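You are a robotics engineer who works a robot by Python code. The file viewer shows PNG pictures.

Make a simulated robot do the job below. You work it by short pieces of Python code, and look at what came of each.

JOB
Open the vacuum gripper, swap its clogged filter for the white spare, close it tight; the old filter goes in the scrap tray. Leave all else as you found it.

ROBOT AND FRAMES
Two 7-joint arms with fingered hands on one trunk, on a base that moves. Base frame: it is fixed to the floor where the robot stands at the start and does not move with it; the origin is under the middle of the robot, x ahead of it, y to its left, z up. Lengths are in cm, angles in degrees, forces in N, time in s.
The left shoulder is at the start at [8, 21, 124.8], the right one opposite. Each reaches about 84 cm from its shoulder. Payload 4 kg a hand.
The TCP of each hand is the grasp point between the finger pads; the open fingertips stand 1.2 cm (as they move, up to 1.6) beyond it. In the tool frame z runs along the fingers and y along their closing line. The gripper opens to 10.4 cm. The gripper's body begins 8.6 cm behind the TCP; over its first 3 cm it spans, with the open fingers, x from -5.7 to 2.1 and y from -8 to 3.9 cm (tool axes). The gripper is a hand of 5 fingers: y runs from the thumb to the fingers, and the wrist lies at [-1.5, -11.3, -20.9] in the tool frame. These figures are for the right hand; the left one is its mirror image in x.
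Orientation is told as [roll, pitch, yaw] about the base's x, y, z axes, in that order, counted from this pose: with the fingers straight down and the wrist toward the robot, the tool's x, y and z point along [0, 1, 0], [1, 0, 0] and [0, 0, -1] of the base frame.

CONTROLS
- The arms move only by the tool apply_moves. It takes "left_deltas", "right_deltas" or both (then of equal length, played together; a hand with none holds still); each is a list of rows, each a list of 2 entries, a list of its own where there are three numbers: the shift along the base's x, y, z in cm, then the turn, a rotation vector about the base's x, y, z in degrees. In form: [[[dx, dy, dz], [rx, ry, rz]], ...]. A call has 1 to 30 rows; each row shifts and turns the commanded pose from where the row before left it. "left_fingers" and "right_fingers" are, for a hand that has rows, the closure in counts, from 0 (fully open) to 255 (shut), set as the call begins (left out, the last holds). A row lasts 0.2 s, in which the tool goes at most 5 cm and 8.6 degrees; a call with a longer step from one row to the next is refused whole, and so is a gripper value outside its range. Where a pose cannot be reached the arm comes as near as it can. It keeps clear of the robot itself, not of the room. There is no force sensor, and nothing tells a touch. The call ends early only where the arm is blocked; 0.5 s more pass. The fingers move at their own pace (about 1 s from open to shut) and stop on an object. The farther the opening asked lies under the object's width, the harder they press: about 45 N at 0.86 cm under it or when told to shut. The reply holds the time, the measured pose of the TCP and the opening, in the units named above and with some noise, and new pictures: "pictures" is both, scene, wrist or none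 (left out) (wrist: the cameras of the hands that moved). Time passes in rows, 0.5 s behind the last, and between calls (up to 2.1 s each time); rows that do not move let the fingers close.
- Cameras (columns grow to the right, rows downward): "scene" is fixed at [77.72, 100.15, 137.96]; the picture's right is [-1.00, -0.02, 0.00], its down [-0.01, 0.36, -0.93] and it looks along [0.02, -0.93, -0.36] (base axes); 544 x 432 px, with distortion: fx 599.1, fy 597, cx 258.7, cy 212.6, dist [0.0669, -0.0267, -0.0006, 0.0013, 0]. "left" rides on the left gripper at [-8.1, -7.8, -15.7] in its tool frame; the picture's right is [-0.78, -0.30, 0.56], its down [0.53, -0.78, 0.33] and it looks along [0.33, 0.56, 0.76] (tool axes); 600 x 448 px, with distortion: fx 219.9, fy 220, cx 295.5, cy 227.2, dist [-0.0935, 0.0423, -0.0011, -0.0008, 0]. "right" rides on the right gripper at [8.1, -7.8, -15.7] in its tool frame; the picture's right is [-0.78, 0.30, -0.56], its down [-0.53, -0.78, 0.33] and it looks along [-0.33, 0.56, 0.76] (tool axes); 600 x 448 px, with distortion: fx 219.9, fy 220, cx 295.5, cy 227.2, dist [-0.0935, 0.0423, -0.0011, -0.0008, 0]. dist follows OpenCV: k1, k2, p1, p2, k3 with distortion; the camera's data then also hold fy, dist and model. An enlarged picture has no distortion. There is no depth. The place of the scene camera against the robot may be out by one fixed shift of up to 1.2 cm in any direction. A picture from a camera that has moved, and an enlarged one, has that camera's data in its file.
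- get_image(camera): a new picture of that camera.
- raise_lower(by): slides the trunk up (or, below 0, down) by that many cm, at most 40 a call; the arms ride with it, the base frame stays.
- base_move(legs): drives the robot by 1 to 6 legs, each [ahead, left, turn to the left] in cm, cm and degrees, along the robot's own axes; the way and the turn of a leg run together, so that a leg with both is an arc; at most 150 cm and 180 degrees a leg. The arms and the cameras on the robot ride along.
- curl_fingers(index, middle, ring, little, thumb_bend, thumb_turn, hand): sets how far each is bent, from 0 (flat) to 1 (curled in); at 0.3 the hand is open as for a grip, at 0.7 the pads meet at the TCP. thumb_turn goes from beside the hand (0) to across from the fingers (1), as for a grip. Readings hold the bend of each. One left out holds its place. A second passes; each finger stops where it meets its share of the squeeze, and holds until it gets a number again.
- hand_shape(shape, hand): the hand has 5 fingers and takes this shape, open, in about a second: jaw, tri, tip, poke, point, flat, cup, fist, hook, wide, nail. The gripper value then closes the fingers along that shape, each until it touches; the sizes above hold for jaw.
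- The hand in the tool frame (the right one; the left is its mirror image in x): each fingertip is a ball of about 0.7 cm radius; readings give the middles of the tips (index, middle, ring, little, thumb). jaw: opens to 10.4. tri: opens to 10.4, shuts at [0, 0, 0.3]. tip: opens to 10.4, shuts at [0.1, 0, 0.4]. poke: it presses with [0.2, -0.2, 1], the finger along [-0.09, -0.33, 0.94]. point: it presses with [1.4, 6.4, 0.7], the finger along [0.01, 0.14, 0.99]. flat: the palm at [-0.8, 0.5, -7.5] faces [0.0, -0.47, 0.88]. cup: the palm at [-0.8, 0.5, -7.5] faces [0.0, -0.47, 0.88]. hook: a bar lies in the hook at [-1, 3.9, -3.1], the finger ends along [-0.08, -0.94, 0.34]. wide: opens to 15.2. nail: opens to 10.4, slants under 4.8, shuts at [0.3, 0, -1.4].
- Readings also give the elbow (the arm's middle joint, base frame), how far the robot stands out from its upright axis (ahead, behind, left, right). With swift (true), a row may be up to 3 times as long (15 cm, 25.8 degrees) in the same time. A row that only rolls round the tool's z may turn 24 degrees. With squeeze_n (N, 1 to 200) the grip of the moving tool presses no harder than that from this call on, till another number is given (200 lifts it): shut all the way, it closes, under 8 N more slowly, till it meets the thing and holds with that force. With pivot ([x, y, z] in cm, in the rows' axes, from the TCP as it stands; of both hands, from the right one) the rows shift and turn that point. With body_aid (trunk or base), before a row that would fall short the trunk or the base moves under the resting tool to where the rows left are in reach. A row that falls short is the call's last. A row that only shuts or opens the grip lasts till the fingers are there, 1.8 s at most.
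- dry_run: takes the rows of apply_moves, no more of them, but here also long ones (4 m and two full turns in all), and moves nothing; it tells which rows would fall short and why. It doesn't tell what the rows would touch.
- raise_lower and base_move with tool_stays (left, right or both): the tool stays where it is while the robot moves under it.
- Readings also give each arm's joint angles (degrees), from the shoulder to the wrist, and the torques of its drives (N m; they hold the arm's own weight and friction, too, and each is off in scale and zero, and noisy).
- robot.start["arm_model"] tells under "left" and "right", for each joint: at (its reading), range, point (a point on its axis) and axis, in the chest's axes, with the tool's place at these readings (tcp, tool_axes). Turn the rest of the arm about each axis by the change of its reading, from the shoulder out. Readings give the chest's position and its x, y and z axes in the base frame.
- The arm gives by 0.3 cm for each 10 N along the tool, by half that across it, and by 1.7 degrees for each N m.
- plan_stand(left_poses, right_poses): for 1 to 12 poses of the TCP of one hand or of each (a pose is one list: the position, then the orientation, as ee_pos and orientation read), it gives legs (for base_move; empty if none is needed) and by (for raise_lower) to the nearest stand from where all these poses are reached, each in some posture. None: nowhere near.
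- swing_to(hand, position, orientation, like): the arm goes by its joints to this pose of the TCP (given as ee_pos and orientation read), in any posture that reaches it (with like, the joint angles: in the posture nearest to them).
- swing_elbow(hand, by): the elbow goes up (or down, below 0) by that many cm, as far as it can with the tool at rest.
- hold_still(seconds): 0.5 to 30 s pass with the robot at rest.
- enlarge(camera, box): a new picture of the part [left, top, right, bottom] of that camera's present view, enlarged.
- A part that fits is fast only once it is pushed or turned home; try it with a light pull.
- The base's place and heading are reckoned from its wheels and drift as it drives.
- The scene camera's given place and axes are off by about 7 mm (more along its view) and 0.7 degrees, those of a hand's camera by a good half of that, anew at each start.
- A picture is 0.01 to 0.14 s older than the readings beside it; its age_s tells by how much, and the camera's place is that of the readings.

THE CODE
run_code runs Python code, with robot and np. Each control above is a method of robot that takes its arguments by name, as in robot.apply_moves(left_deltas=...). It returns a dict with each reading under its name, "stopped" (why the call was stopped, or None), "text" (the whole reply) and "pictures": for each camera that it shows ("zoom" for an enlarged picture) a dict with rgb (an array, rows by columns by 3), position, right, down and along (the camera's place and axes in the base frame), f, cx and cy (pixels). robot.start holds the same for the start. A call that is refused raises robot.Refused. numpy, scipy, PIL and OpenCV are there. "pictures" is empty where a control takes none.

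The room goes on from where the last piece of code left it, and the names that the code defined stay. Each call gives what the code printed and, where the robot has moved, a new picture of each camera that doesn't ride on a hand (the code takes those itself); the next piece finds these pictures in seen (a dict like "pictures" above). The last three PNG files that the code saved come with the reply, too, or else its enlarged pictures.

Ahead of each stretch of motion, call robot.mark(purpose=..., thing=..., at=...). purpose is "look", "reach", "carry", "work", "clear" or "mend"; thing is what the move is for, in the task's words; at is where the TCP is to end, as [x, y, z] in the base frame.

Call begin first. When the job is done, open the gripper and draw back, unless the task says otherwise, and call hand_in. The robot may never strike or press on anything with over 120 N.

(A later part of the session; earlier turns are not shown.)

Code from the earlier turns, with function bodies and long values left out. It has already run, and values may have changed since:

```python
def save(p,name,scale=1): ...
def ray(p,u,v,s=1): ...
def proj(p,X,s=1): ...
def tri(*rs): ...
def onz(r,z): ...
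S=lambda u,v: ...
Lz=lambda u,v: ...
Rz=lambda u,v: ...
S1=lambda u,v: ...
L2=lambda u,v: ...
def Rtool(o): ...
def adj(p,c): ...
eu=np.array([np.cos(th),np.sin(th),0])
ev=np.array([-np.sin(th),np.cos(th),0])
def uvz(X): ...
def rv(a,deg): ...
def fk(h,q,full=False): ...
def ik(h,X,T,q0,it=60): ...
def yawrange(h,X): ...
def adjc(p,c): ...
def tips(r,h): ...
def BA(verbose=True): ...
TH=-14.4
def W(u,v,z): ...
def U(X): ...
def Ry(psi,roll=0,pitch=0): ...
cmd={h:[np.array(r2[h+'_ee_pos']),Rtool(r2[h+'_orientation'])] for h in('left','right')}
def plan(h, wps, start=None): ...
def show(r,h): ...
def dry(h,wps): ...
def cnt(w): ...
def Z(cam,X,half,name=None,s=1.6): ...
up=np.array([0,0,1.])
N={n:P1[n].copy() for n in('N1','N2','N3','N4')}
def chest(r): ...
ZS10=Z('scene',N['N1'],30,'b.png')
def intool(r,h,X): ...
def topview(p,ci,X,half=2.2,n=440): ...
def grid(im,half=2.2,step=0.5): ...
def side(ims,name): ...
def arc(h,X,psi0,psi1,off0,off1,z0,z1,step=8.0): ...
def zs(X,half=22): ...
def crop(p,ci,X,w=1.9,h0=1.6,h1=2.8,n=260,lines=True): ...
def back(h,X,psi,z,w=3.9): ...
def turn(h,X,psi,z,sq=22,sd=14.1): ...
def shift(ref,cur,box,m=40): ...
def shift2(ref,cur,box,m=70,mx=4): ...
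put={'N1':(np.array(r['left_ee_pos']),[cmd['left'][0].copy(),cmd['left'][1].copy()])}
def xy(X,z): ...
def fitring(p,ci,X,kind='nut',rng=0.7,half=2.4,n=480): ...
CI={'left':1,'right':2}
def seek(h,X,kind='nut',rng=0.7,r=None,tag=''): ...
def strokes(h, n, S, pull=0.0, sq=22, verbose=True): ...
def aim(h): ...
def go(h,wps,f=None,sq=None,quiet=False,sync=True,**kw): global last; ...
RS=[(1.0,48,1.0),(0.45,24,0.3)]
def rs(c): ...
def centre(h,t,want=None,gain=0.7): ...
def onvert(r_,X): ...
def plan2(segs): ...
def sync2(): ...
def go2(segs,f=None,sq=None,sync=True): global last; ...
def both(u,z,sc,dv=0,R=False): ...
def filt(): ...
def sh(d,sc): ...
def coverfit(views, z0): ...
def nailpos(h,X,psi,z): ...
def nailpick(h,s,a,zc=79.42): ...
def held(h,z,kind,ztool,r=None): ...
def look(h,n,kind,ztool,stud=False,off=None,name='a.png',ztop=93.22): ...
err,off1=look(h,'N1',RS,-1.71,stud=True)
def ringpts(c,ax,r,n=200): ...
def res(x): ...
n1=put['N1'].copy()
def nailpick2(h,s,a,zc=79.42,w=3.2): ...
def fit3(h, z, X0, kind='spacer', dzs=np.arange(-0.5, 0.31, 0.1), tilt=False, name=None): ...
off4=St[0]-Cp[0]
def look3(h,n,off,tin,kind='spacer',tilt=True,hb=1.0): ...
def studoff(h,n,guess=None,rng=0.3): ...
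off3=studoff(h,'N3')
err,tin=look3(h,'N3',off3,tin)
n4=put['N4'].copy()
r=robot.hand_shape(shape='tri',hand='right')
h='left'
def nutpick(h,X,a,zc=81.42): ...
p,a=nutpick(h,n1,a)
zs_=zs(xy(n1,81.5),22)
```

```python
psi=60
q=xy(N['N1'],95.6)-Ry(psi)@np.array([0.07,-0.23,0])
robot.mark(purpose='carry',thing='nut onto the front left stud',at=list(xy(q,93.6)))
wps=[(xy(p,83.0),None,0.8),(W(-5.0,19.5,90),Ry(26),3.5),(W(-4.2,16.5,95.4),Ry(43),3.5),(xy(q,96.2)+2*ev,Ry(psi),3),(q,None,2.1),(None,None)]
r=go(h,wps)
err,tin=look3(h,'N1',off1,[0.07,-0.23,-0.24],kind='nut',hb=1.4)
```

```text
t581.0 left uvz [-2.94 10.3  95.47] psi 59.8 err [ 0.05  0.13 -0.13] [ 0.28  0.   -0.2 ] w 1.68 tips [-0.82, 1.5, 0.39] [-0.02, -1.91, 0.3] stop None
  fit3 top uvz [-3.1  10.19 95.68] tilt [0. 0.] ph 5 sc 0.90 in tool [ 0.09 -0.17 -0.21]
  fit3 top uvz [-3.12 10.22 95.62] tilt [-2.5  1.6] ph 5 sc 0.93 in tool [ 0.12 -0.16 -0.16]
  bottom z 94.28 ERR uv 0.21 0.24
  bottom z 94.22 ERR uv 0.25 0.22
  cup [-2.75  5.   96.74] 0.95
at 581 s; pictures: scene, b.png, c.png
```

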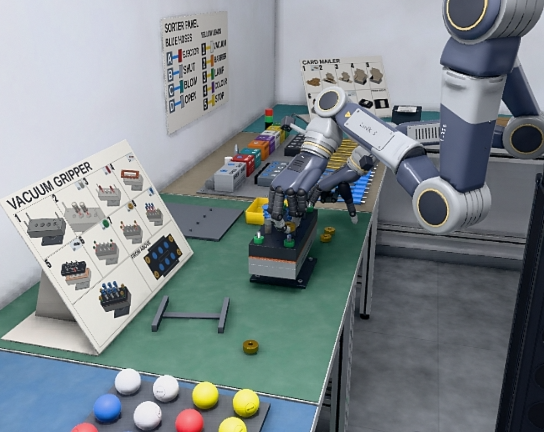

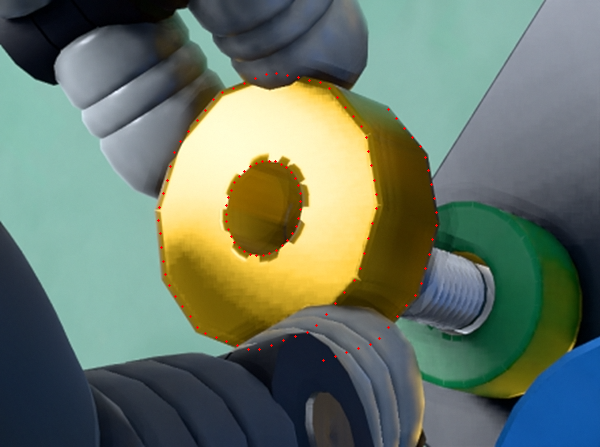

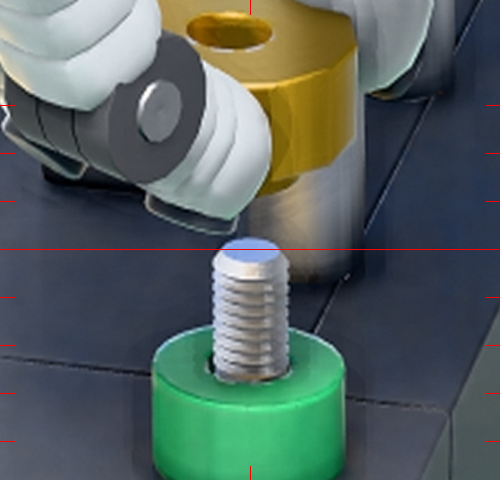

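```python
p=xy(cmd[h][0]-0.19*eu-0.21*ev,94.95)
r=go(h,[(p,None,0.4),(None,None)],sync=False)
err,tin=look3(h,'N1',off1,tin,kind='nut',hb=1.4)
```

```text
t581.7 left uvz [-3.12 10.04 94.86] psi 60.0 err [ 0.04  0.08 -0.09] [0.28 0.29 0.  ] w 1.45 tips [-0.88, 1.34, 0.4] [-0.02, -1.91, 0.3] stop None
  fit3 top uvz [-3.46 10.   94.92] tilt [0. 0.] ph 2 sc 0.89 in tool [ 0.27 -0.2  -0.06]
  fit3 top uvz [-3.45  9.98 94.95] tilt [-0.1  1.7] ph 3 sc 0.90 in tool [ 0.26 -0.21 -0.09]
  bottom z 93.52 ERR uv -0.05 0.02
  bottom z 93.55 ERR uv -0.04 -0.04
  cup [-2.85  5.02 96.74] 0.97
at 582 s; pictures: scene, b.png, c.png
```

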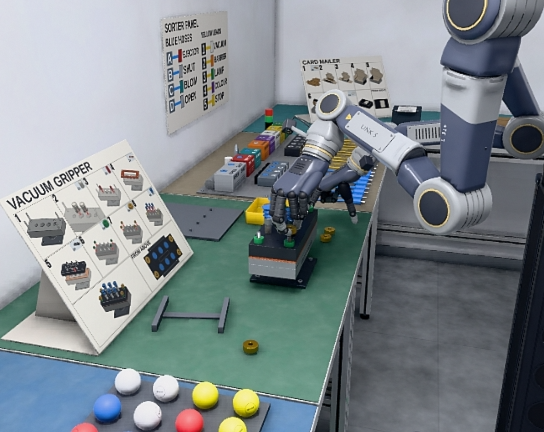

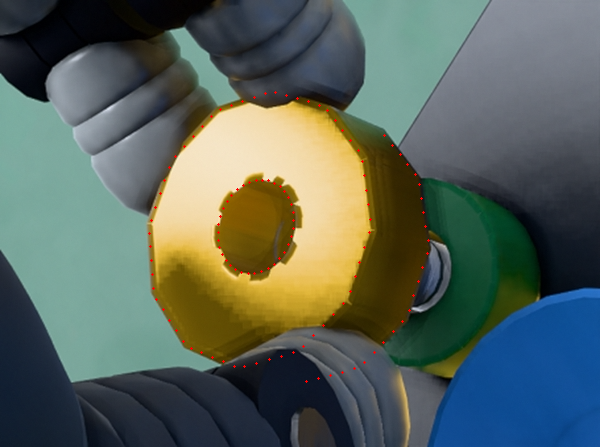

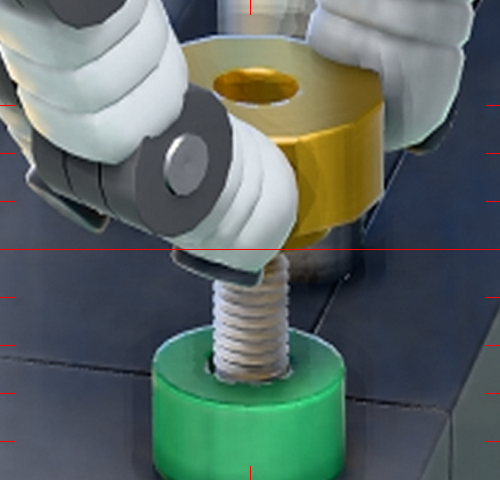

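```python
p=p+0.04*eu
r=go(h,[(xy(p,93.78),None,0.2),(None,None)],sync=False)
err,tin=look3(h,'N1',off1,tin,kind='nut',hb=1.4)
```

```text
t583.2 left uvz [-3.12 10.05 93.65] psi 59.8 err [ 0.    0.1  -0.13] [ 0.21  0.07 -0.2 ] w 1.44 tips [-0.88, 1.34, 0.4] [0.18, -1.9, 0.37] stop None
  fit3 top uvz [-3.33 10.02 93.85] tilt [0. 0.] ph 2 sc 0.89 in tool [ 0.17 -0.12 -0.2 ]
  fit3 top uvz [-3.34 10.   93.87] tilt [2.3 3.3] ph 20 sc 0.91 in tool [ 0.16 -0.14 -0.21]
  bottom z 92.45 ERR uv 0.01 0.01
  bottom z 92.47 ERR uv -0.05 -0.09
  cup [-2.78  5.06 96.74] 0.99
at 583 s; pictures: scene, b.png, c.png
```

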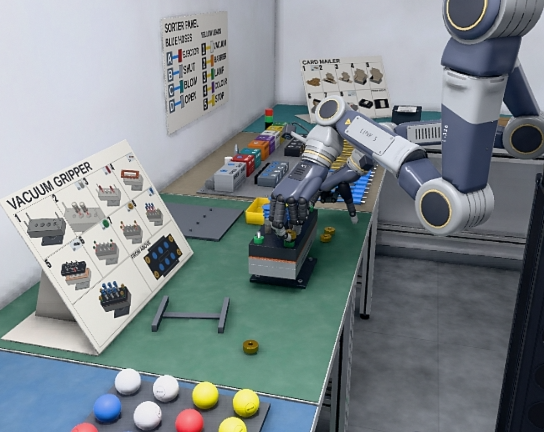

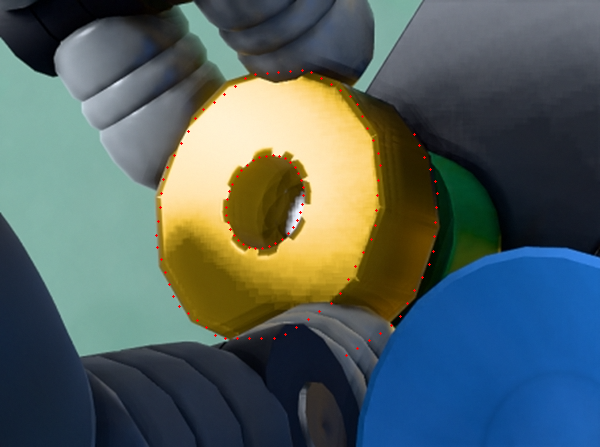

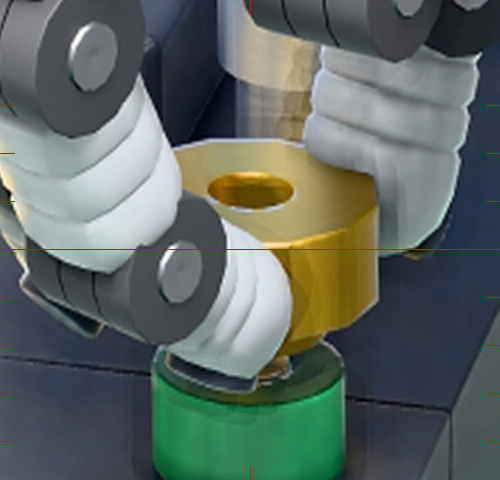

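```python
robot.mark(purpose='work',thing='screw the front left nut down',at=list(xy(N['N1'],93.3)))
Xe=W(-3.13,9.98,93.7)-Ry(-38)@np.array([0.1,-0.1,0])
r=go(h,[(xy(Xe,93.68),Ry(-38),4,12.3),(None,None)],sq=16,sync=False)
Xm,ph,v,t=seek(h,xy(N['N1'],93.8),'nut'); side([v],'a.png'); z=Z(h,xy(N['N1'],93.5),45,'b.png',1.2)
cur=crop(zs(N['N1'],22),0,N['N1']); ref=crop(ZS10,0,N['N1']); side([ref,cur],'c.png')
```

```text
t585.2 left uvz [-3.04  9.92 93.76] psi -38.1 err [0.09 0.06 0.08] [-0.32 -0.24 -0.1 ] w 1.54 tips [-0.97, 1.52, 0.34] [0.01, -1.79, 0.34] stop None
   seen uvz [-3.03  9.97 93.8 ] phase 23 score 0.84 in tool [ 0.05 -0.02 -0.04]
at 585 s; pictures: scene, a.png, b.png, c.png
```

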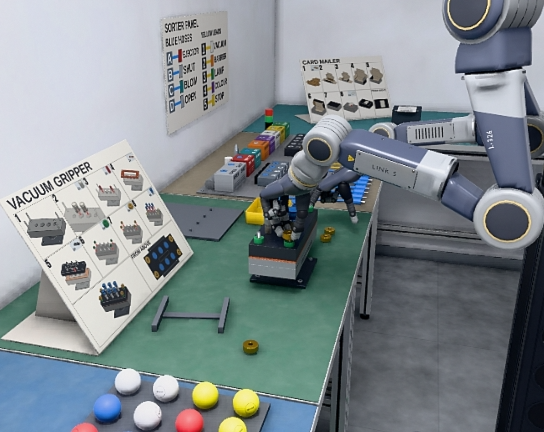

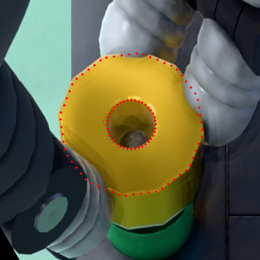

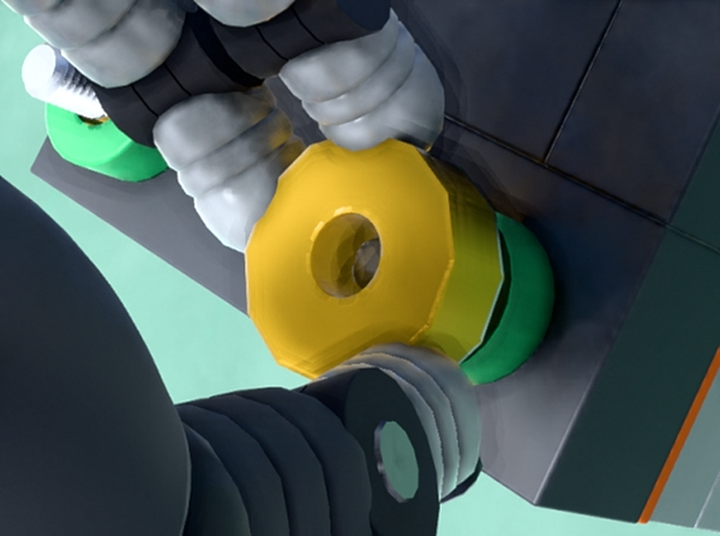

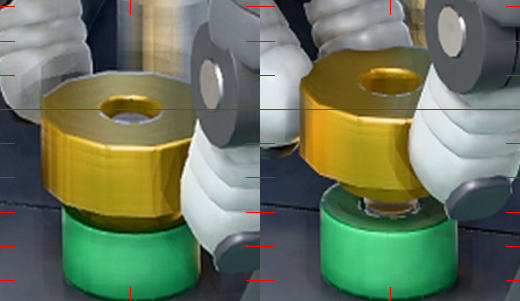

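```python
T1=dict(nut='N1',psi0=60,psi1=-38,Xs=p+Ry(60)@np.array([0.08,-0.08,0]),Xe=Xe.copy(),turned=1125.,deep=0.17)
def height(n,ref,box=(85,85,175,135)):
    c=crop(zs(N[n],22),0,N[n],lines=False); r_=crop(ref,0,N[n],lines=False); side([r_,c],'c.png'); return shift2(r_,c,box)
print(height('N1',ZS10,(95,90,165,128)))
tv=strokes(h,3,T1,sq=18); side(tv,'a.png')
print(height('N1',ZS10,(95,90,165,128)))
```

```text
(np.float64(-0.043859649122807015), np.float64(0.38422332869635684), 0.5790517330169678)
t591.2 turned 1027 slip 0 ph 24>16 sc 0.92 0.84 start [ 0.28  0.12 -0.25] end [ 0.08 -0.05 -0.17] w 1.61 psi -38.1 zerr -0.00
t596.9 turned 934 slip -5 ph 15>12 sc 0.93 0.88 start [-0.02 -0.1  -0.1 ] end [ 0.06 -0.21 -0.17] w 1.55 psi -38.1 zerr 0.00
t603.2 turned 838 slip -2 ph 13>7 sc 0.94 0.84 start [ 0.09  0.07 -0.15] end [-0.01  0.03 -0.12] w 1.77 psi -38.3 zerr 0.05
(np.float64(-0.05847953216374269), np.float64(0.2821997980102461), 0.5160841941833496)
at 603 s; pictures: scene, a.png, c.png
```

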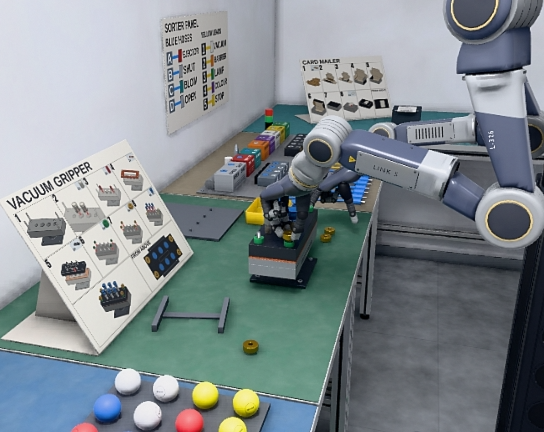

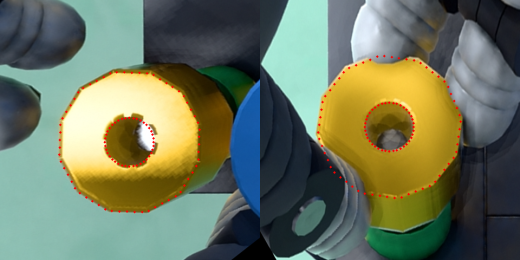

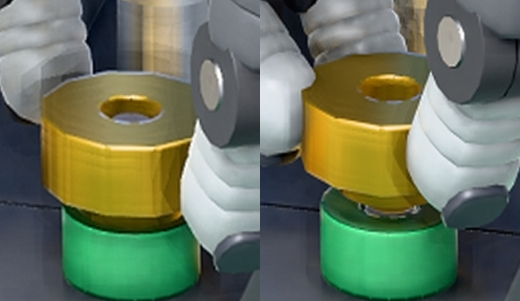

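```python
T1['turned']=815.
tv=strokes(h,7,T1,sq=18); side(tv,'a.png')
print(height('N1',ZS10,(95,90,165,128)))
```

```text
t608.9 turned 719 slip -2 ph 7>1 sc 0.94 0.86 start [ 0.07 -0.12 -0.11] end [-0.05 -0.2  -0.08] w 1.52 psi -38.2 zerr 0.10
t615.0 turned 634 slip -13 ph 0>5 sc 0.94 0.82 start [ 0.15 -0.15 -0.26] end [-0.04  0.32 -0.09] w 1.69 psi -38.1 zerr 0.08
t621.0 turned 535 slip 1 ph 28>19 sc 0.92 0.87 start [-0.06  0.04 -0.09] end [-0.27 -0.03 -0.22] w 1.69 psi -38.1 zerr -0.05
t627.1 turned 438 slip -1 ph 17>10 sc 0.92 0.81 start [-0.31  0.1  -0.11] end [ 0.02  0.13 -0.15] w 1.89 psi -37.7 zerr 0.02
t633.1 turned 334 slip 6 ph 3>19 sc 0.93 0.84 start [ 0.2   0.11 -0.15] end [ 0.09  0.06 -0.03] w 1.79 psi -38.0 zerr 0.14
t638.7 turned 238 slip -2 ph 21>15 sc 0.93 0.85 start [ 0.14  0.03 -0.09] end [ 0.08 -0.   -0.15] w 1.73 psi -38.3 zerr 0.02
t644.7 turned 145 slip -5 ph 14>11 sc 0.94 0.89 start [-0.06 -0.05 -0.15] end [-0.01 -0.21 -0.23] w 1.58 psi -38.1 zerr -0.05
(np.float64(-0.05847953216374269), np.float64(0.04786916861408635), 0.523512601852417)
at 645 s; pictures: scene, a.png, c.png
```

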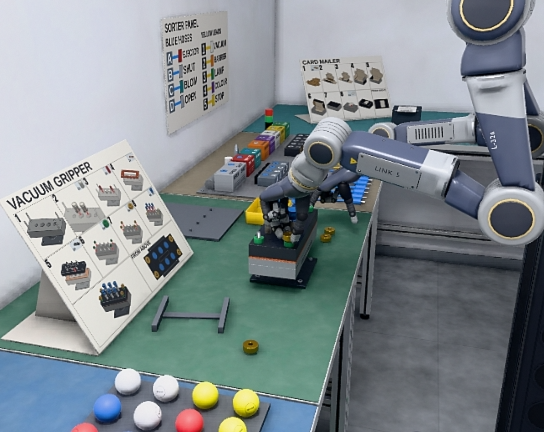

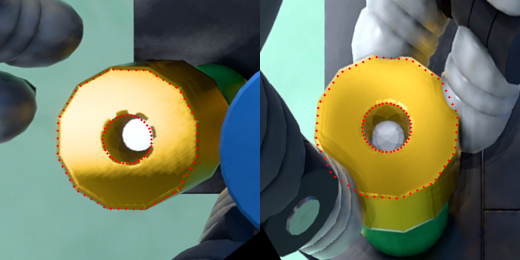

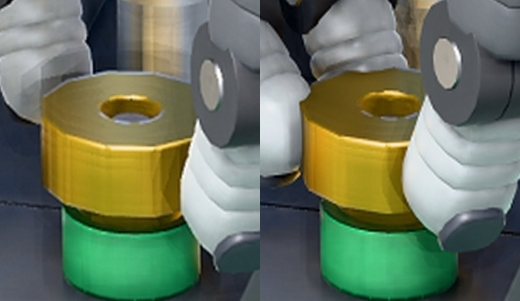

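```python
tv=strokes(h,1,T1,sq=20)
def tighten(h,S,parts,sq=26,regrip=True):
    X=N[S['nut']]; zg=X[2]-0.2; ims=[]
    if regrip:
        r=back(h,S['Xs'],S['psi0'],zg); Xm,ph,v,t=seek(h,X,'nut',tag='open')
        r=go(h,[(None,None),(None,None)],f=255,sq=sq,quiet=True); Xm,ph,v,t=seek(h,X,'nut',tag='gripped')
    for ps in parts:
        f=(S['psi0']-ps)/(S['psi0']-S['psi1']); P=xy(S['Xs']*(1-f)+S['Xe']*f,zg)
        r=go(h,[(P,Ry(ps),4,8)],f=255,sq=sq,quiet=True,sync=False)
        Xm,ph,v,t=seek(h,X,'nut',tag='cmd %d psi %.1f w %.2f'%(ps,r[h+'_orientation'][2]-TH,r[h+'_grip_width'])); ims.append(v)
        print('     torques',r[h+'_torques'] if h+'_torques' in r else [k for k in r if 'torq' in k])
    side(ims,'a.png')
tighten(h,T1,[35,10])
print(height('N1',ZS10,(95,90,165,128)))
```

```text
t650.7 turned 59 slip -12 ph 9>13 sc 0.93 0.82 start [ 0.22 -0.07 -0.11] end [-0.1  -0.16 -0.16] w 1.41 psi -38.0 zerr 0.01
  open seen uvz [-3.29 10.07 93.4 ] phase 11 score 0.93 in tool [-0.11  0.18 -0.21]
  gripped seen uvz [-3.33 10.01 93.4 ] phase 17 score 0.87 in tool [-0.23 -0.02 -0.21]
  cmd 35 psi 35.4 w 1.46 seen uvz [-3.27 10.09 93.4 ] phase 13 score 0.77 in tool [-0.37  0.19 -0.29]
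     torques ['left_joint torques', 'right_joint torques']
  cmd 10 psi 10.1 w 1.46 seen uvz [-3.17 10.07 93.4 ] phase 2 score 0.83 in tool [-0.31  0.11 -0.12]
     torques ['left_joint torques', 'right_joint torques']
(np.float64(0.0), np.float64(0.0227121895516825), 0.680950939655304)
at 658 s; pictures: scene, a.png, c.png
```

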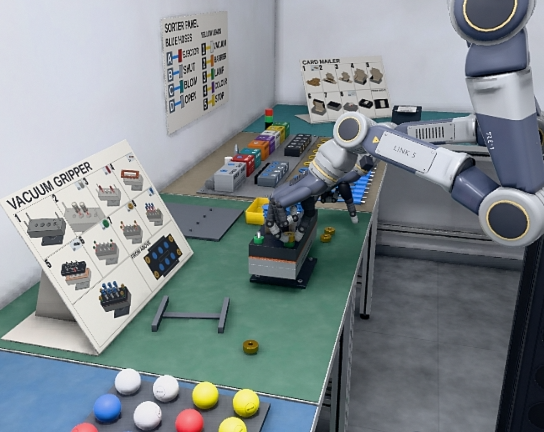

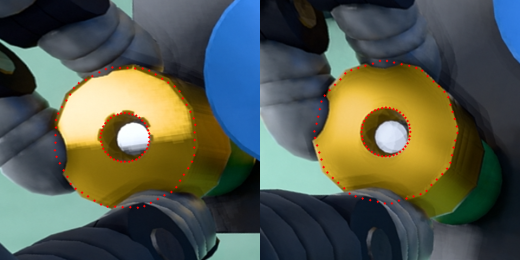

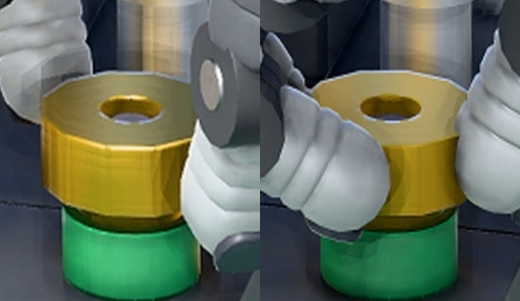

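```python
def tighten(h,S,parts,sq=26,regrip=True,deep=0.2):
    X=N[S['nut']]; zg=X[2]-deep; ims=[]
    if regrip:
        r=back(h,S['Xs'],S['psi0'],zg); Xm,ph,v,t=seek(h,X,'nut',tag='open')
        r=go(h,[(None,None),(None,None)],f=255,sq=sq,quiet=True); Xm,ph,v,t=seek(h,X,'nut',tag='gripped')
        print('     torques',r[h+'_joint torques'])
    for ps in parts:
        f=(S['psi0']-ps)/(S['psi0']-S['psi1']); P=xy(S['Xs']*(1-f)+S['Xe']*f,zg)
        r=go(h,[(P,Ry(ps),4,8.2)],f=255,sq=sq,quiet=True,sync=False)
        Xm,ph,v,t=seek(h,X,'nut',tag='cmd %d psi %.1f w %.2f'%(ps,r[h+'_orientation'][2]-TH,r[h+'_grip_width'])); ims.append(v)
        print('     torques',r[h+'_joint torques'],'tips',r[h+'_fingertips'][0],r[h+'_fingertips'][1],r[h+'_fingertips'][4])
    if ims: side(ims,'a.png')
tighten(h,T1,[-6,-22,-38],sq=32,regrip=False)
print(height('N1',ZS10,(95,90,165,128)))
```

```text
cmd -6 psi -5.6 w 1.41 seen uvz [-3.19 10.02 93.4 ] phase 16 score 0.85 in tool [-0.57  0.11 -0.35]
     torques [-2.35, 2.01, -5.04, 9.53, 2.5, 1.23, 0.11] tips [-0.78, 1.76, 0.46] [0.93, 0.79, 0.18] [-0.07, -1.41, 0.25]
  cmd -22 psi -21.6 w 1.41 seen uvz [-3.2  10.06 93.4 ] phase 29 score 0.83 in tool [-0.33  0.07 -0.24]
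     torques [-2.68, 2.01, -5.63, 10.18, 3.32, 0.86, 0.2] tips [-0.78, 1.76, 0.46] [0.95, 0.89, 0.25] [0.03, -1.46, 0.25]
  cmd -38 psi -37.6 w 1.40 seen uvz [-3.18 10.01 93.4 ] phase 10 score 0.82 in tool [-0.56 -0.1  -0.27]
     torques [-3.6, 1.23, -5.9, 8.11, 3.65, -0.56, 0.18] tips [-0.78, 1.76, 0.46] [0.96, 0.94, 0.33] [0.27, -1.43, 0.22]
(np.float64(0.05847953216374269), np.float64(0.25534873991681817), 0.1612895280122757)
at 660 s; pictures: scene, a.png, c.png
```

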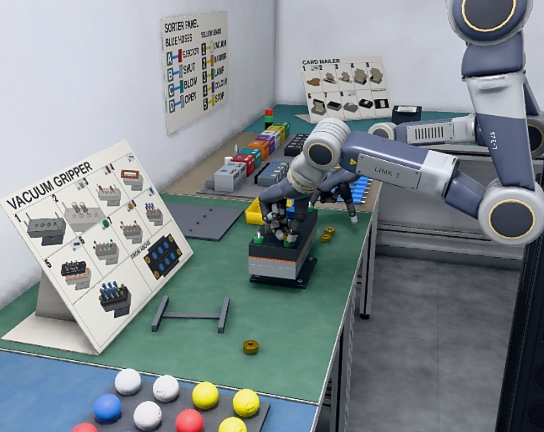

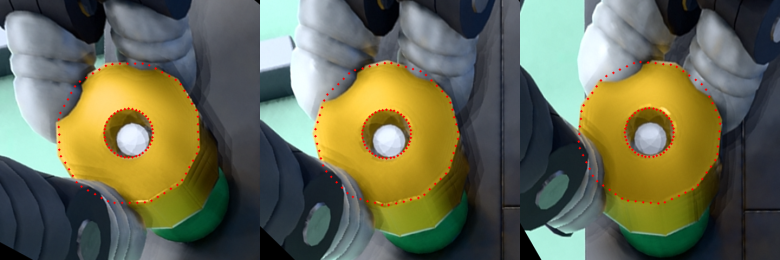

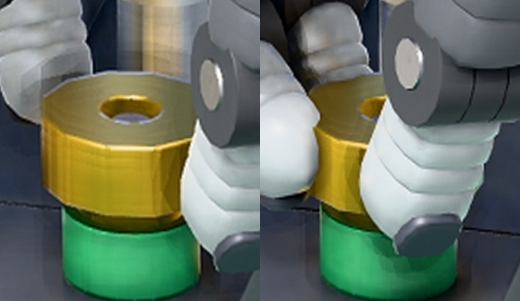

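```python
T1['Xe']=T1['Xe']+Ry(-38)@np.array([-0.15,0,0])
tighten(h,T1,[44,28,12],sq=32,regrip=True)
print(height('N1',ZS10,(100,90,160,128)))
```

```text
open seen uvz [-3.38 10.04 93.4 ] phase 26 score 0.92 in tool [-0.1   0.09 -0.24]
  gripped seen uvz [-3.35  9.95 93.4 ] phase 15 score 0.83 in tool [-0.09  0.02 -0.29]
     torques [0.09, 6.08, 0.56, 7.63, -1.38, 0.01, -0.1]
  cmd 44 psi 43.9 w 1.56 seen uvz [-3.35 10.   93.4 ] phase 11 score 0.89 in tool [-0.04 -0.12 -0.31]
     torques [-0.69, 4.78, -0.6, 9.11, -0.97, 0.38, -0.09] tips [-0.94, 1.68, 0.37] [0.95, 1.2, 0.36] [-0.14, -1.73, 0.32]
  cmd 28 psi 27.9 w 1.37 seen uvz [-3.23  9.96 93.4 ] phase 29 score 0.82 in tool [-0.06  0.14 -0.27]
     torques [-0.16, 5.48, -0.19, 9.5, -1.45, 1.03, -0.03] tips [-1.2, 1.57, 0.4] [1.28, 1.08, 0.18] [-0.07, -1.57, 0.25]
  cmd 12 psi 12.3 w 1.50 seen uvz [-3.39 10.   93.4 ] phase 14 score 0.86 in tool [-0.18 -0.03 -0.21]
     torques [-1.09, 3.97, -2.86, 10.45, 0.69, 1.73, 0.03] tips [-0.2, 1.79, 0.44] [1.11, 1.04, 0.29] [-0.18, -1.63, 0.14]
(np.float64(-0.014619883040935672), np.float64(0.00029772277703584983), 0.7740143537521362)
at 667 s; pictures: scene, a.png, c.png
```

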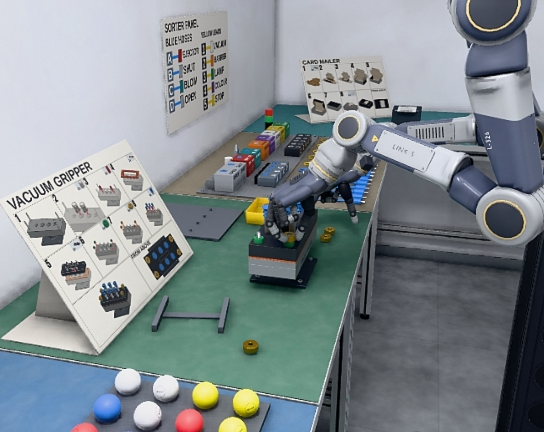

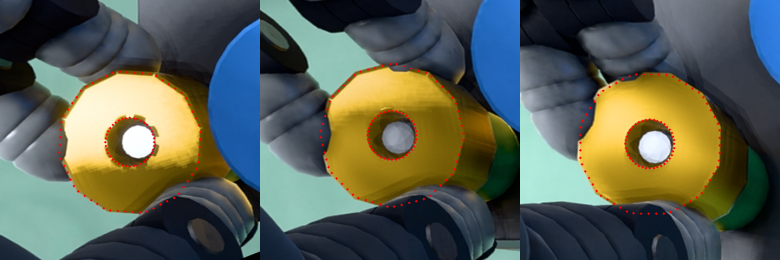

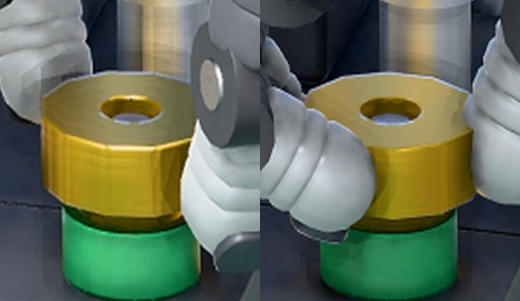

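```python
tighten(h,T1,[-4,-20],sq=32,regrip=False)
print(height('N1',ZS10,(100,90,160,128)))
```

```text
cmd -4 psi -3.4 w 1.33 seen uvz [-3.24  9.99 93.4 ] phase 20 score 0.88 in tool [-0.4  -0.01 -0.35]
     torques [-2.2, 2.94, -4.83, 10.13, 2.15, 1.29, -0.06] tips [-0.78, 1.75, 0.38] [0.94, 1.02, 0.31] [-0.13, -1.64, 0.18]
  cmd -20 psi -19.4 w 1.09 seen uvz [-3.13  9.99 93.4 ] phase 14 score 0.83 in tool [-0.57 -0.65 -0.18]
     torques [-2.92, -3.26, -4.95, 8.33, 2.47, -1.26, -0.03] tips [-0.71, 1.1, 0.27] [0.74, 0.79, 0.16] [0.91, 0.41, -0.52]
(np.float64(0.014619883040935672), np.float64(0.0019497533290706878), 0.7029841542243958)
at 669 s; pictures: scene, a.png, c.png
```

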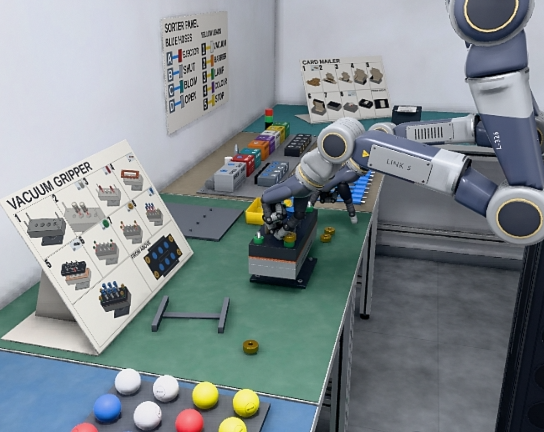

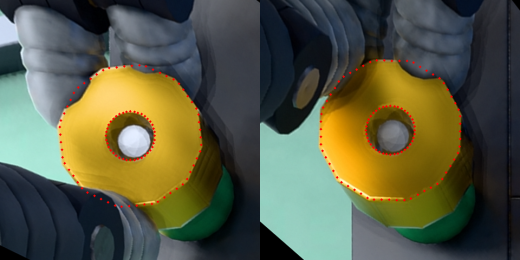

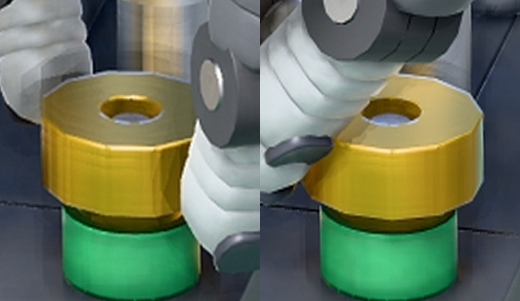

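```python
X=N['N1']
r=go(h,[(cmd[h][0]+1.0*up,None,0.5),(None,None)],f=cnt(4.2),sync=False)
Xm,ph,v,t=seek(h,X,'nut',tag='open')
print(height('N1',ZS10,(100,90,160,128)))
Pm=xy(T1['Xs']*0.7+T1['Xe']*0.3,93.25)
r=go(h,[(Pm+0.6*up,Ry(30),4,17),(Pm,None),(None,None)])
Xm,ph,v,t=seek(h,X,'nut',tag='open'); side([v],'a.png'); z=Z(h,X,45,'b.png',1.2)
```

```text
t670.0 left uvz [-3.39  9.61 94.24] psi -20.2 err [-0.   -0.11  0.04] [-0.03 -0.22 -0.2 ] w 4.22 tips [-0.86, 2.91, 0.43] [0.02, -2.89, 0.25] stop None
  open seen uvz [-3.15 10.02 93.4 ] phase 13 score 0.97 in tool [0.47 0.08 0.85]
(np.float64(0.0), np.float64(-0.014449501660657903), 0.9267832636833191)
   resync [ 0.06 -0.08  0.02]
t671.5 left uvz [-3.35 10.01 93.41] psi 29.9 err [0.07 0.1  0.16] [ 0.11 -0.39 -0.1 ] w 4.22 tips [-0.86, 2.91, 0.43] [0.02, -2.89, 0.25] stop None
  open seen uvz [-3.37  9.97 93.4 ] phase 13 score 0.91 in tool [-0.02 -0.03  0.01]
at 672 s; pictures: scene, c.png, a.png, b.png
```

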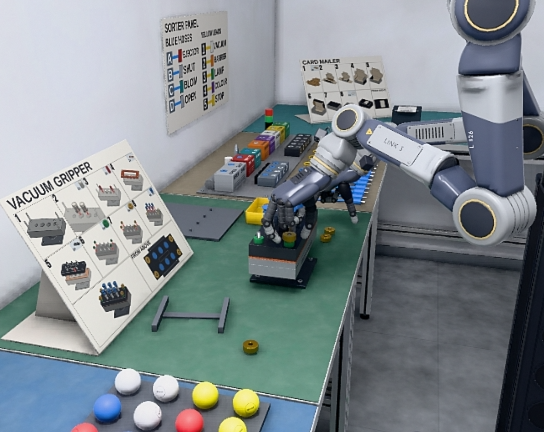

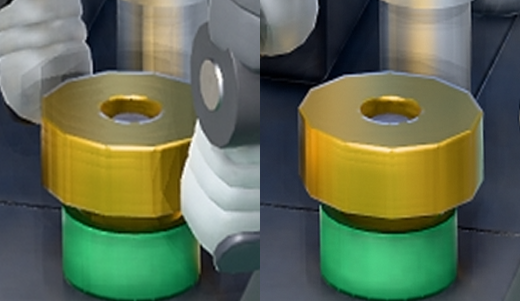

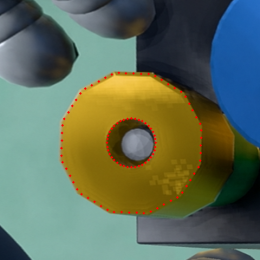

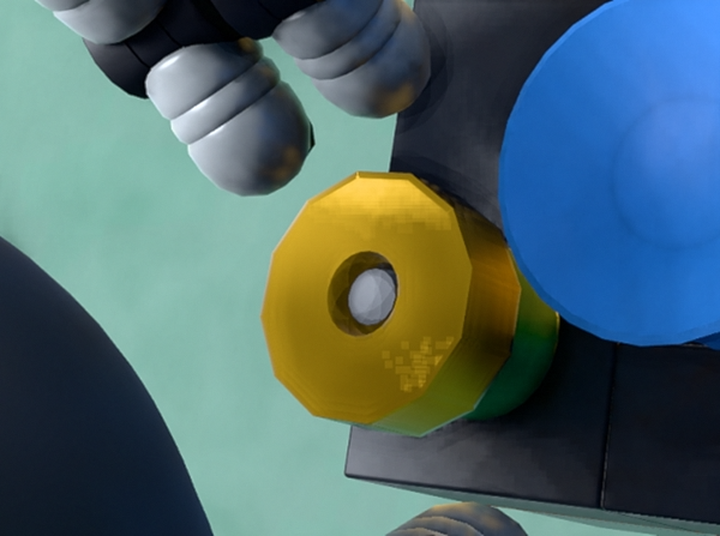

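```python
Pm=xy(cmd[h][0],93.1)
r=go(h,[(Pm,None),(None,None)],f=255,sq=22,sync=False); Xm,ph,v0,t=seek(h,X,'nut',tag='gripped')
ims=[v0]
for ps in (19,8):
    r=go(h,[(Pm,Ry(ps),4,6)],sync=False); Xm,ph,v,t=seek(h,X,'nut',tag='cmd %d'%ps); ims.append(v); print(r[h+'_fingertips'])
side(ims,'a.png'); print(height('N1',ZS10,(100,90,160,128)))
```

```text
t672.4 left uvz [-3.33  9.97 93.05] psi 29.9 err [ 0.08  0.06 -0.05] [ 0.11 -0.39 -0.1 ] w 2.16 tips [-0.85, 2.04, 0.35] [0.08, -1.85, 0.34] stop None
  gripped seen uvz [-3.4   9.91 93.4 ] phase 13 score 0.89 in tool [-0.02 -0.09 -0.35]
t673.9 left uvz [-3.28  9.92 93.06] psi 19.3 err [ 0.12 -0.   -0.04] [ 0.22 -0.18  0.3 ] w 1.65 tips [-0.83, 1.65, 0.43] [-0.31, -1.65, 0.3] stop None
  cmd 19 seen uvz [-3.15  9.99 93.4 ] phase 11 score 0.93 in tool [ 0.02  0.14 -0.34]
[[-0.83, 1.65, 0.43], [0.92, 1.52, 0.45], [2.52, -0.59, -6.32], [3.59, -0.71, -6.83], [-0.31, -1.65, 0.3]]
t674.7 left uvz [-3.21  9.97 93.09] psi 8.3 err [ 0.2   0.03 -0.01] [ 0.08 -0.21  0.3 ] w 1.63 tips [-0.88, 1.68, 0.37] [-0.43, -1.56, 0.35] stop None
  cmd 8 seen uvz [-3.24 10.03 93.4 ] phase 13 score 0.92 in tool [ 0.06 -0.02 -0.31]
[[-0.88, 1.68, 0.37], [0.92, 1.52, 0.45], [2.5, -0.56, -6.47], [3.75, -0.63, -7.1], [-0.43, -1.56, 0.35]]
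(np.float64(-0.014619883040935672), np.float64(-0.0038637203431268878), 0.7739617824554443)
at 675 s; pictures: scene, a.png, c.png
```

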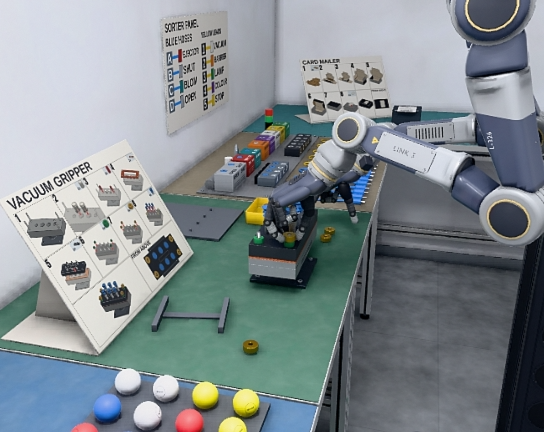

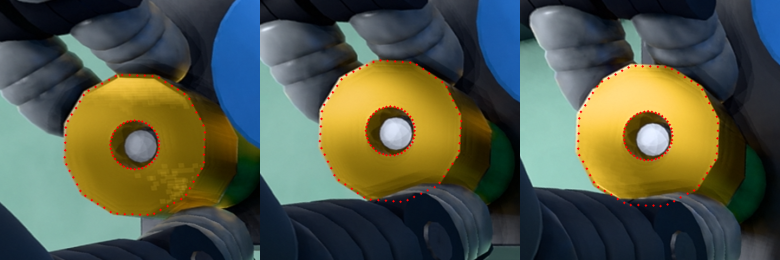

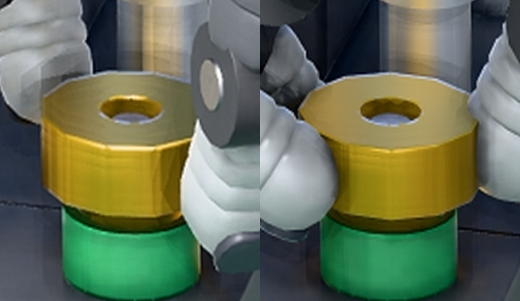

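```python
r=go(h,[(Pm+0.05*eu,Ry(-7),4,7.6)],sq=26,sync=False); Xm,ph,v,t=seek(h,X,'nut',tag='cmd -7'); print(r[h+'_fingertips'],r[h+'_joint torques']); side([v],'a.png')
z=Z(h,X,45,'b.png',1.2)
```

```text
t675.6 left uvz [-3.34  9.87 92.99] psi -6.5 err [ 0.   -0.03 -0.11] [ 0.24 -0.2   0.5 ] w 1.61 tips [-0.88, 1.56, 0.45] [-0.42, -1.49, 0.35] stop None
  cmd -7 seen uvz [-3.09  9.99 93.4 ] phase 12 score 0.87 in tool [ 0.15  0.23 -0.4 ]
[[-0.88, 1.56, 0.45], [0.94, 1.62, 0.46], [2.48, -0.31, -6.58], [3.75, -0.63, -7.1], [-0.42, -1.49, 0.35]] [-0.28, 2.55, -1.1, 9.47, -0.2, 0.51, -0.28]
at 676 s; pictures: scene, a.png, b.png
```

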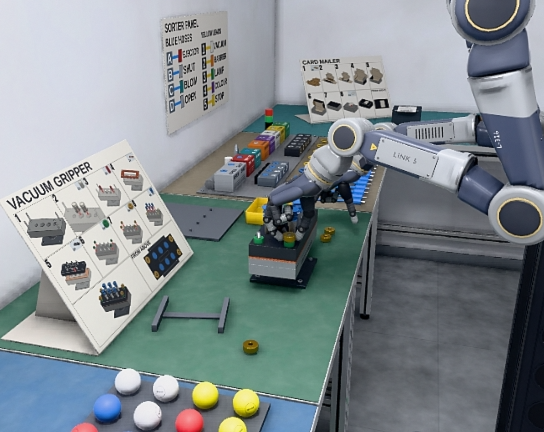

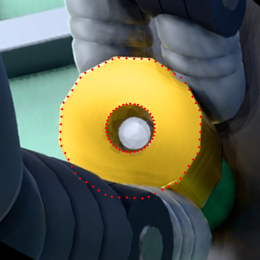

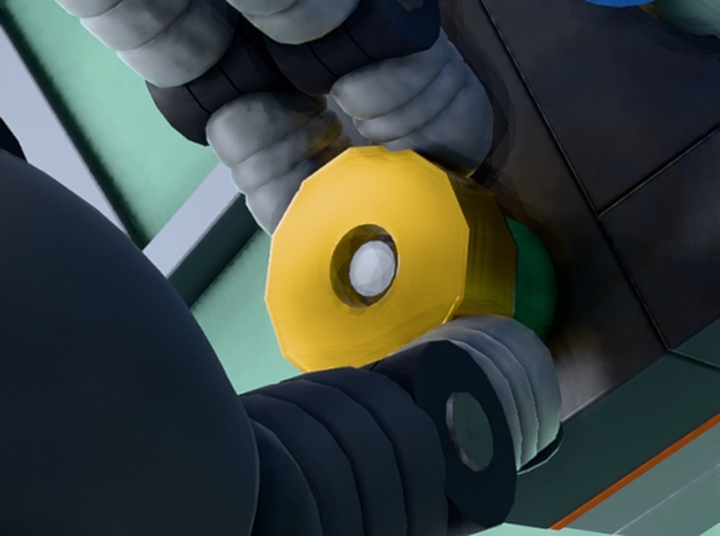

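```python
robot.mark(purpose='clear',thing='tight front left nut',at=list(xy(X,96)))
r=go(h,[(None,None)],f=cnt(4.1),sync=False)
Xm,ph,v,t=seek(h,X,'nut',tag='released')
n2=put['N2'].copy()
robot.mark(purpose='reach',thing='nut for the back left stud',at=list(xy(n2,83.8)))
r=go(h,[(xy(cmd[h][0],95.6),None,2.6),(W(-3.0,14,96),Ry(-3),4),(W(-1.8,27,90),Ry(5),4.5),(xy(n2,83.8),Ry(8),3.6)])
print(height('N1',ZS10,(100,90,160,128)))
h='right'
a=seek(h,n4,'nut')
robot.mark(purpose='reach',thing='nut for the back right stud',at=list(xy(n4,81.42)))
p,a=nutpick(h,n4,a)
```

```text
t677.1 left uvz [-3.32  9.79 93.09] psi -6.7 err [ 0.   -0.11 -0.01] [ 0.15 -0.17  0.3 ] w 4.23 tips [-0.71, 2.79, 0.4] [-0.05, -2.97, 0.33] stop None
  released seen uvz [-3.09 10.11 93.4 ] phase 13 score 0.96 in tool [ 0.34  0.19 -0.3 ]
t679.6 left uvz [-1.48 31.   83.86] psi 8.0 err [ 0.   -0.1   0.06] [-0.01 -0.1   0.  ] w 4.22 tips [-0.71, 2.79, 0.4] [-0.05, -2.97, 0.33] stop None
(np.float64(-0.014619883040935672), np.float64(-0.19092357543171845), 0.10347694158554077)
   seen uvz [ -6.25 -23.54  81.57] phase 27 score 0.91 in tool [-0.11 -0.09  2.91]
t681.4 right uvz [ -6.33 -23.63  81.41] psi -0.3 err [ 0.   -0.02 -0.01] [-0.19  0.05 -0.1 ] w 4.09 tips [0.84, 2.83, 0.36] [-0.01, -2.92, 0.28] stop None
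   seen uvz [ -6.19 -23.52  81.57] phase 27 score 0.82 in tool [ 0.11  0.14 -0.16]
t683.3 right uvz [ -6.34 -23.63  81.4 ] psi -0.3 err [-0.01 -0.02 -0.02] [-0.19  0.05 -0.1 ] w 1.86 tips [0.93, 1.61, 0.46] [-0.04, -1.7, 0.37] stop None
   seen uvz [ -6.41 -23.54  81.57] phase 29 score 0.79 in tool [ 0.09 -0.07 -0.17]
at 683 s; pictures: scene, c.png, a.png, b.png
```

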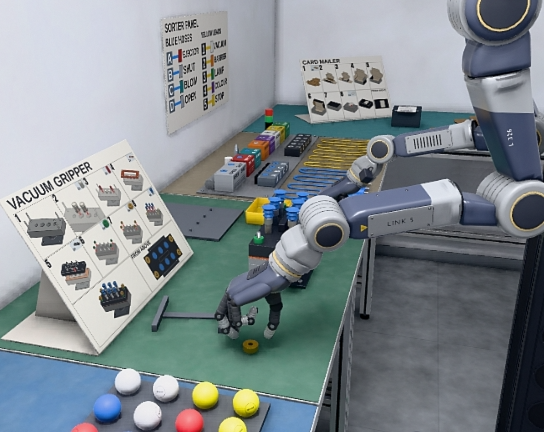

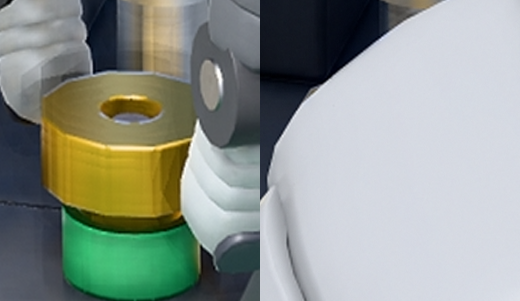

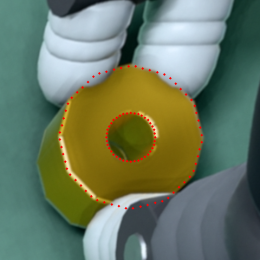

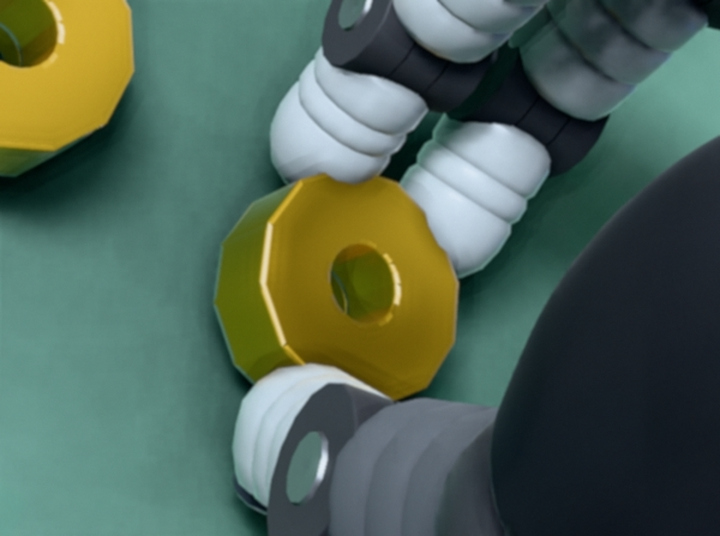

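```python
z=Z(h,n4-0.7*up,34); Xb,xb,v=fit3(h,z,a[0],'nut',dzs=np.arange(-0.3,0.21,0.1))
psi=52
q=xy(N['N4'],95.6)-Ry(psi)@np.array([0.09,-0.07,0])
robot.mark(purpose='carry',thing='nut onto the back right stud',at=list(xy(q,93.6)))
wps=[(xy(p,83.0),None,0.8),(W(-4.5,-22,90),Ry(16),3.7),(W(0.5,-17.5,95.4),Ry(35),3.5),(xy(q,96.2)-2.2*ev,Ry(psi),3),(q,None,2.3),(None,None)]
r=go(h,wps)
err,tin=look3(h,'N4',off4,[0.09,-0.07,-0.17],kind='nut',hb=1.4)
z=Z(h,xy(N['N4'],94),80,'a.png',1.2)
```

```text
fit3 top uvz [ -6.38 -23.56  81.53] tilt [0. 0.] ph 27 sc 0.87 in tool [ 0.07 -0.04 -0.13]
t686.4 right uvz [ 3.22 -9.88 95.62] psi 52.0 err [0.   0.14 0.02] [ 0.2 -0.1  0. ] w 1.82 tips [0.93, 1.61, 0.46] [0.12, -1.72, 0.35] stop None
  fit3 top uvz [ 3.3  -9.94 95.49] tilt [0. 0.] ph 21 sc 0.88 in tool [-0.1   0.    0.13]
  fit3 top uvz [ 3.3  -9.94 95.5 ] tilt [ 0.2 -0.5] ph 22 sc 0.88 in tool [-0.09  0.    0.12]
  bottom z 94.09 ERR uv 0.17 0.33
  bottom z 94.10 ERR uv 0.16 0.34
  cup [ 2.44 -5.28 96.72] 0.90
at 686 s; pictures: scene, b.png, c.png, a.png
```

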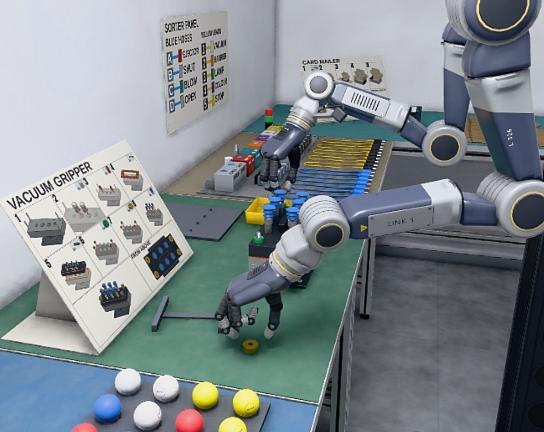

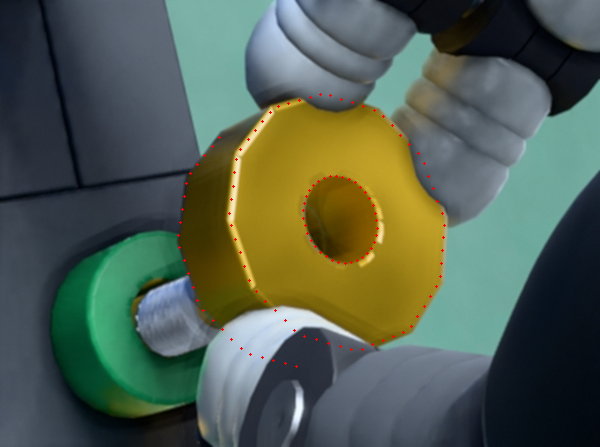

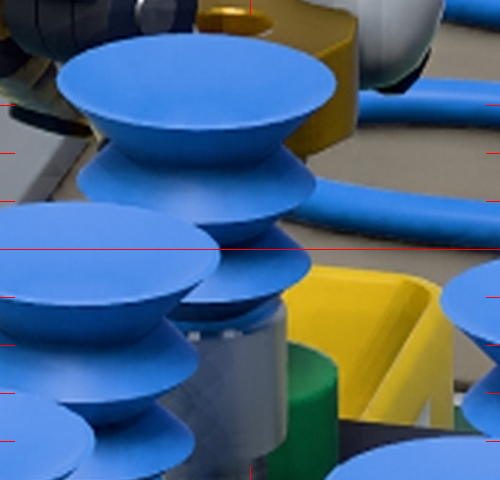

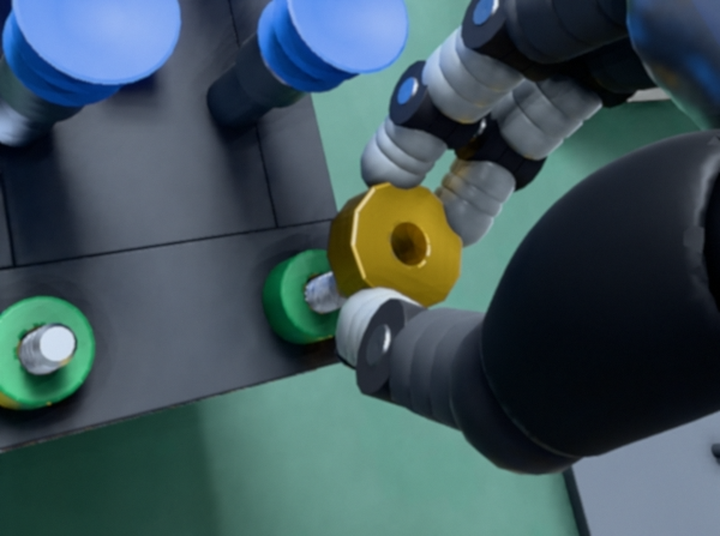

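```python
Sp=fitring(Z(h,xy(N['N4'],92),34),CI[h],W(3.13,-10.2,92.0),RS,rng=0.3); print('spacer',U(Sp[0]),Sp[2])
p=xy(cmd[h][0]-0.05*eu-0.30*ev,94.9)
r=go(h,[(p,None,0.4),(None,None)],sync=False)
err,tin=look3(h,'N4',off4,tin,kind='nut',hb=1.4)
Sp=fitring(Z(h,xy(N['N4'],92),34),CI[h],W(3.13,-10.2,92.0),RS,rng=0.3); print('spacer',U(Sp[0]),Sp[2]); side([Sp[3]],'a.png')
```

```text
spacer [  3.08 -10.24  92.  ] 0.6012757382820644
t687.0 right uvz [  3.23 -10.25  94.91] psi 52.0 err [0.04 0.06 0.01] [ 0.28 -0.04  0.  ] w 1.82 tips [0.93, 1.61, 0.46] [0.12, -1.72, 0.35] stop None
  fit3 top uvz [  3.23 -10.34  94.94] tilt [0. 0.] ph 21 sc 0.87 in tool [-0.05 -0.07 -0.03]
  fit3 top uvz [  3.21 -10.34  94.97] tilt [ 1.1 -0.5] ph 21 sc 0.88 in tool [-0.04 -0.09 -0.06]
  bottom z 93.54 ERR uv 0.05 -0.07
  bottom z 93.57 ERR uv 0.00 -0.07
  cup [ 2.49 -5.28 96.72] 0.84
spacer [  3.12 -10.28  92.  ] 0.5157808086950901
at 687 s; pictures: scene, b.png, c.png, a.png
```

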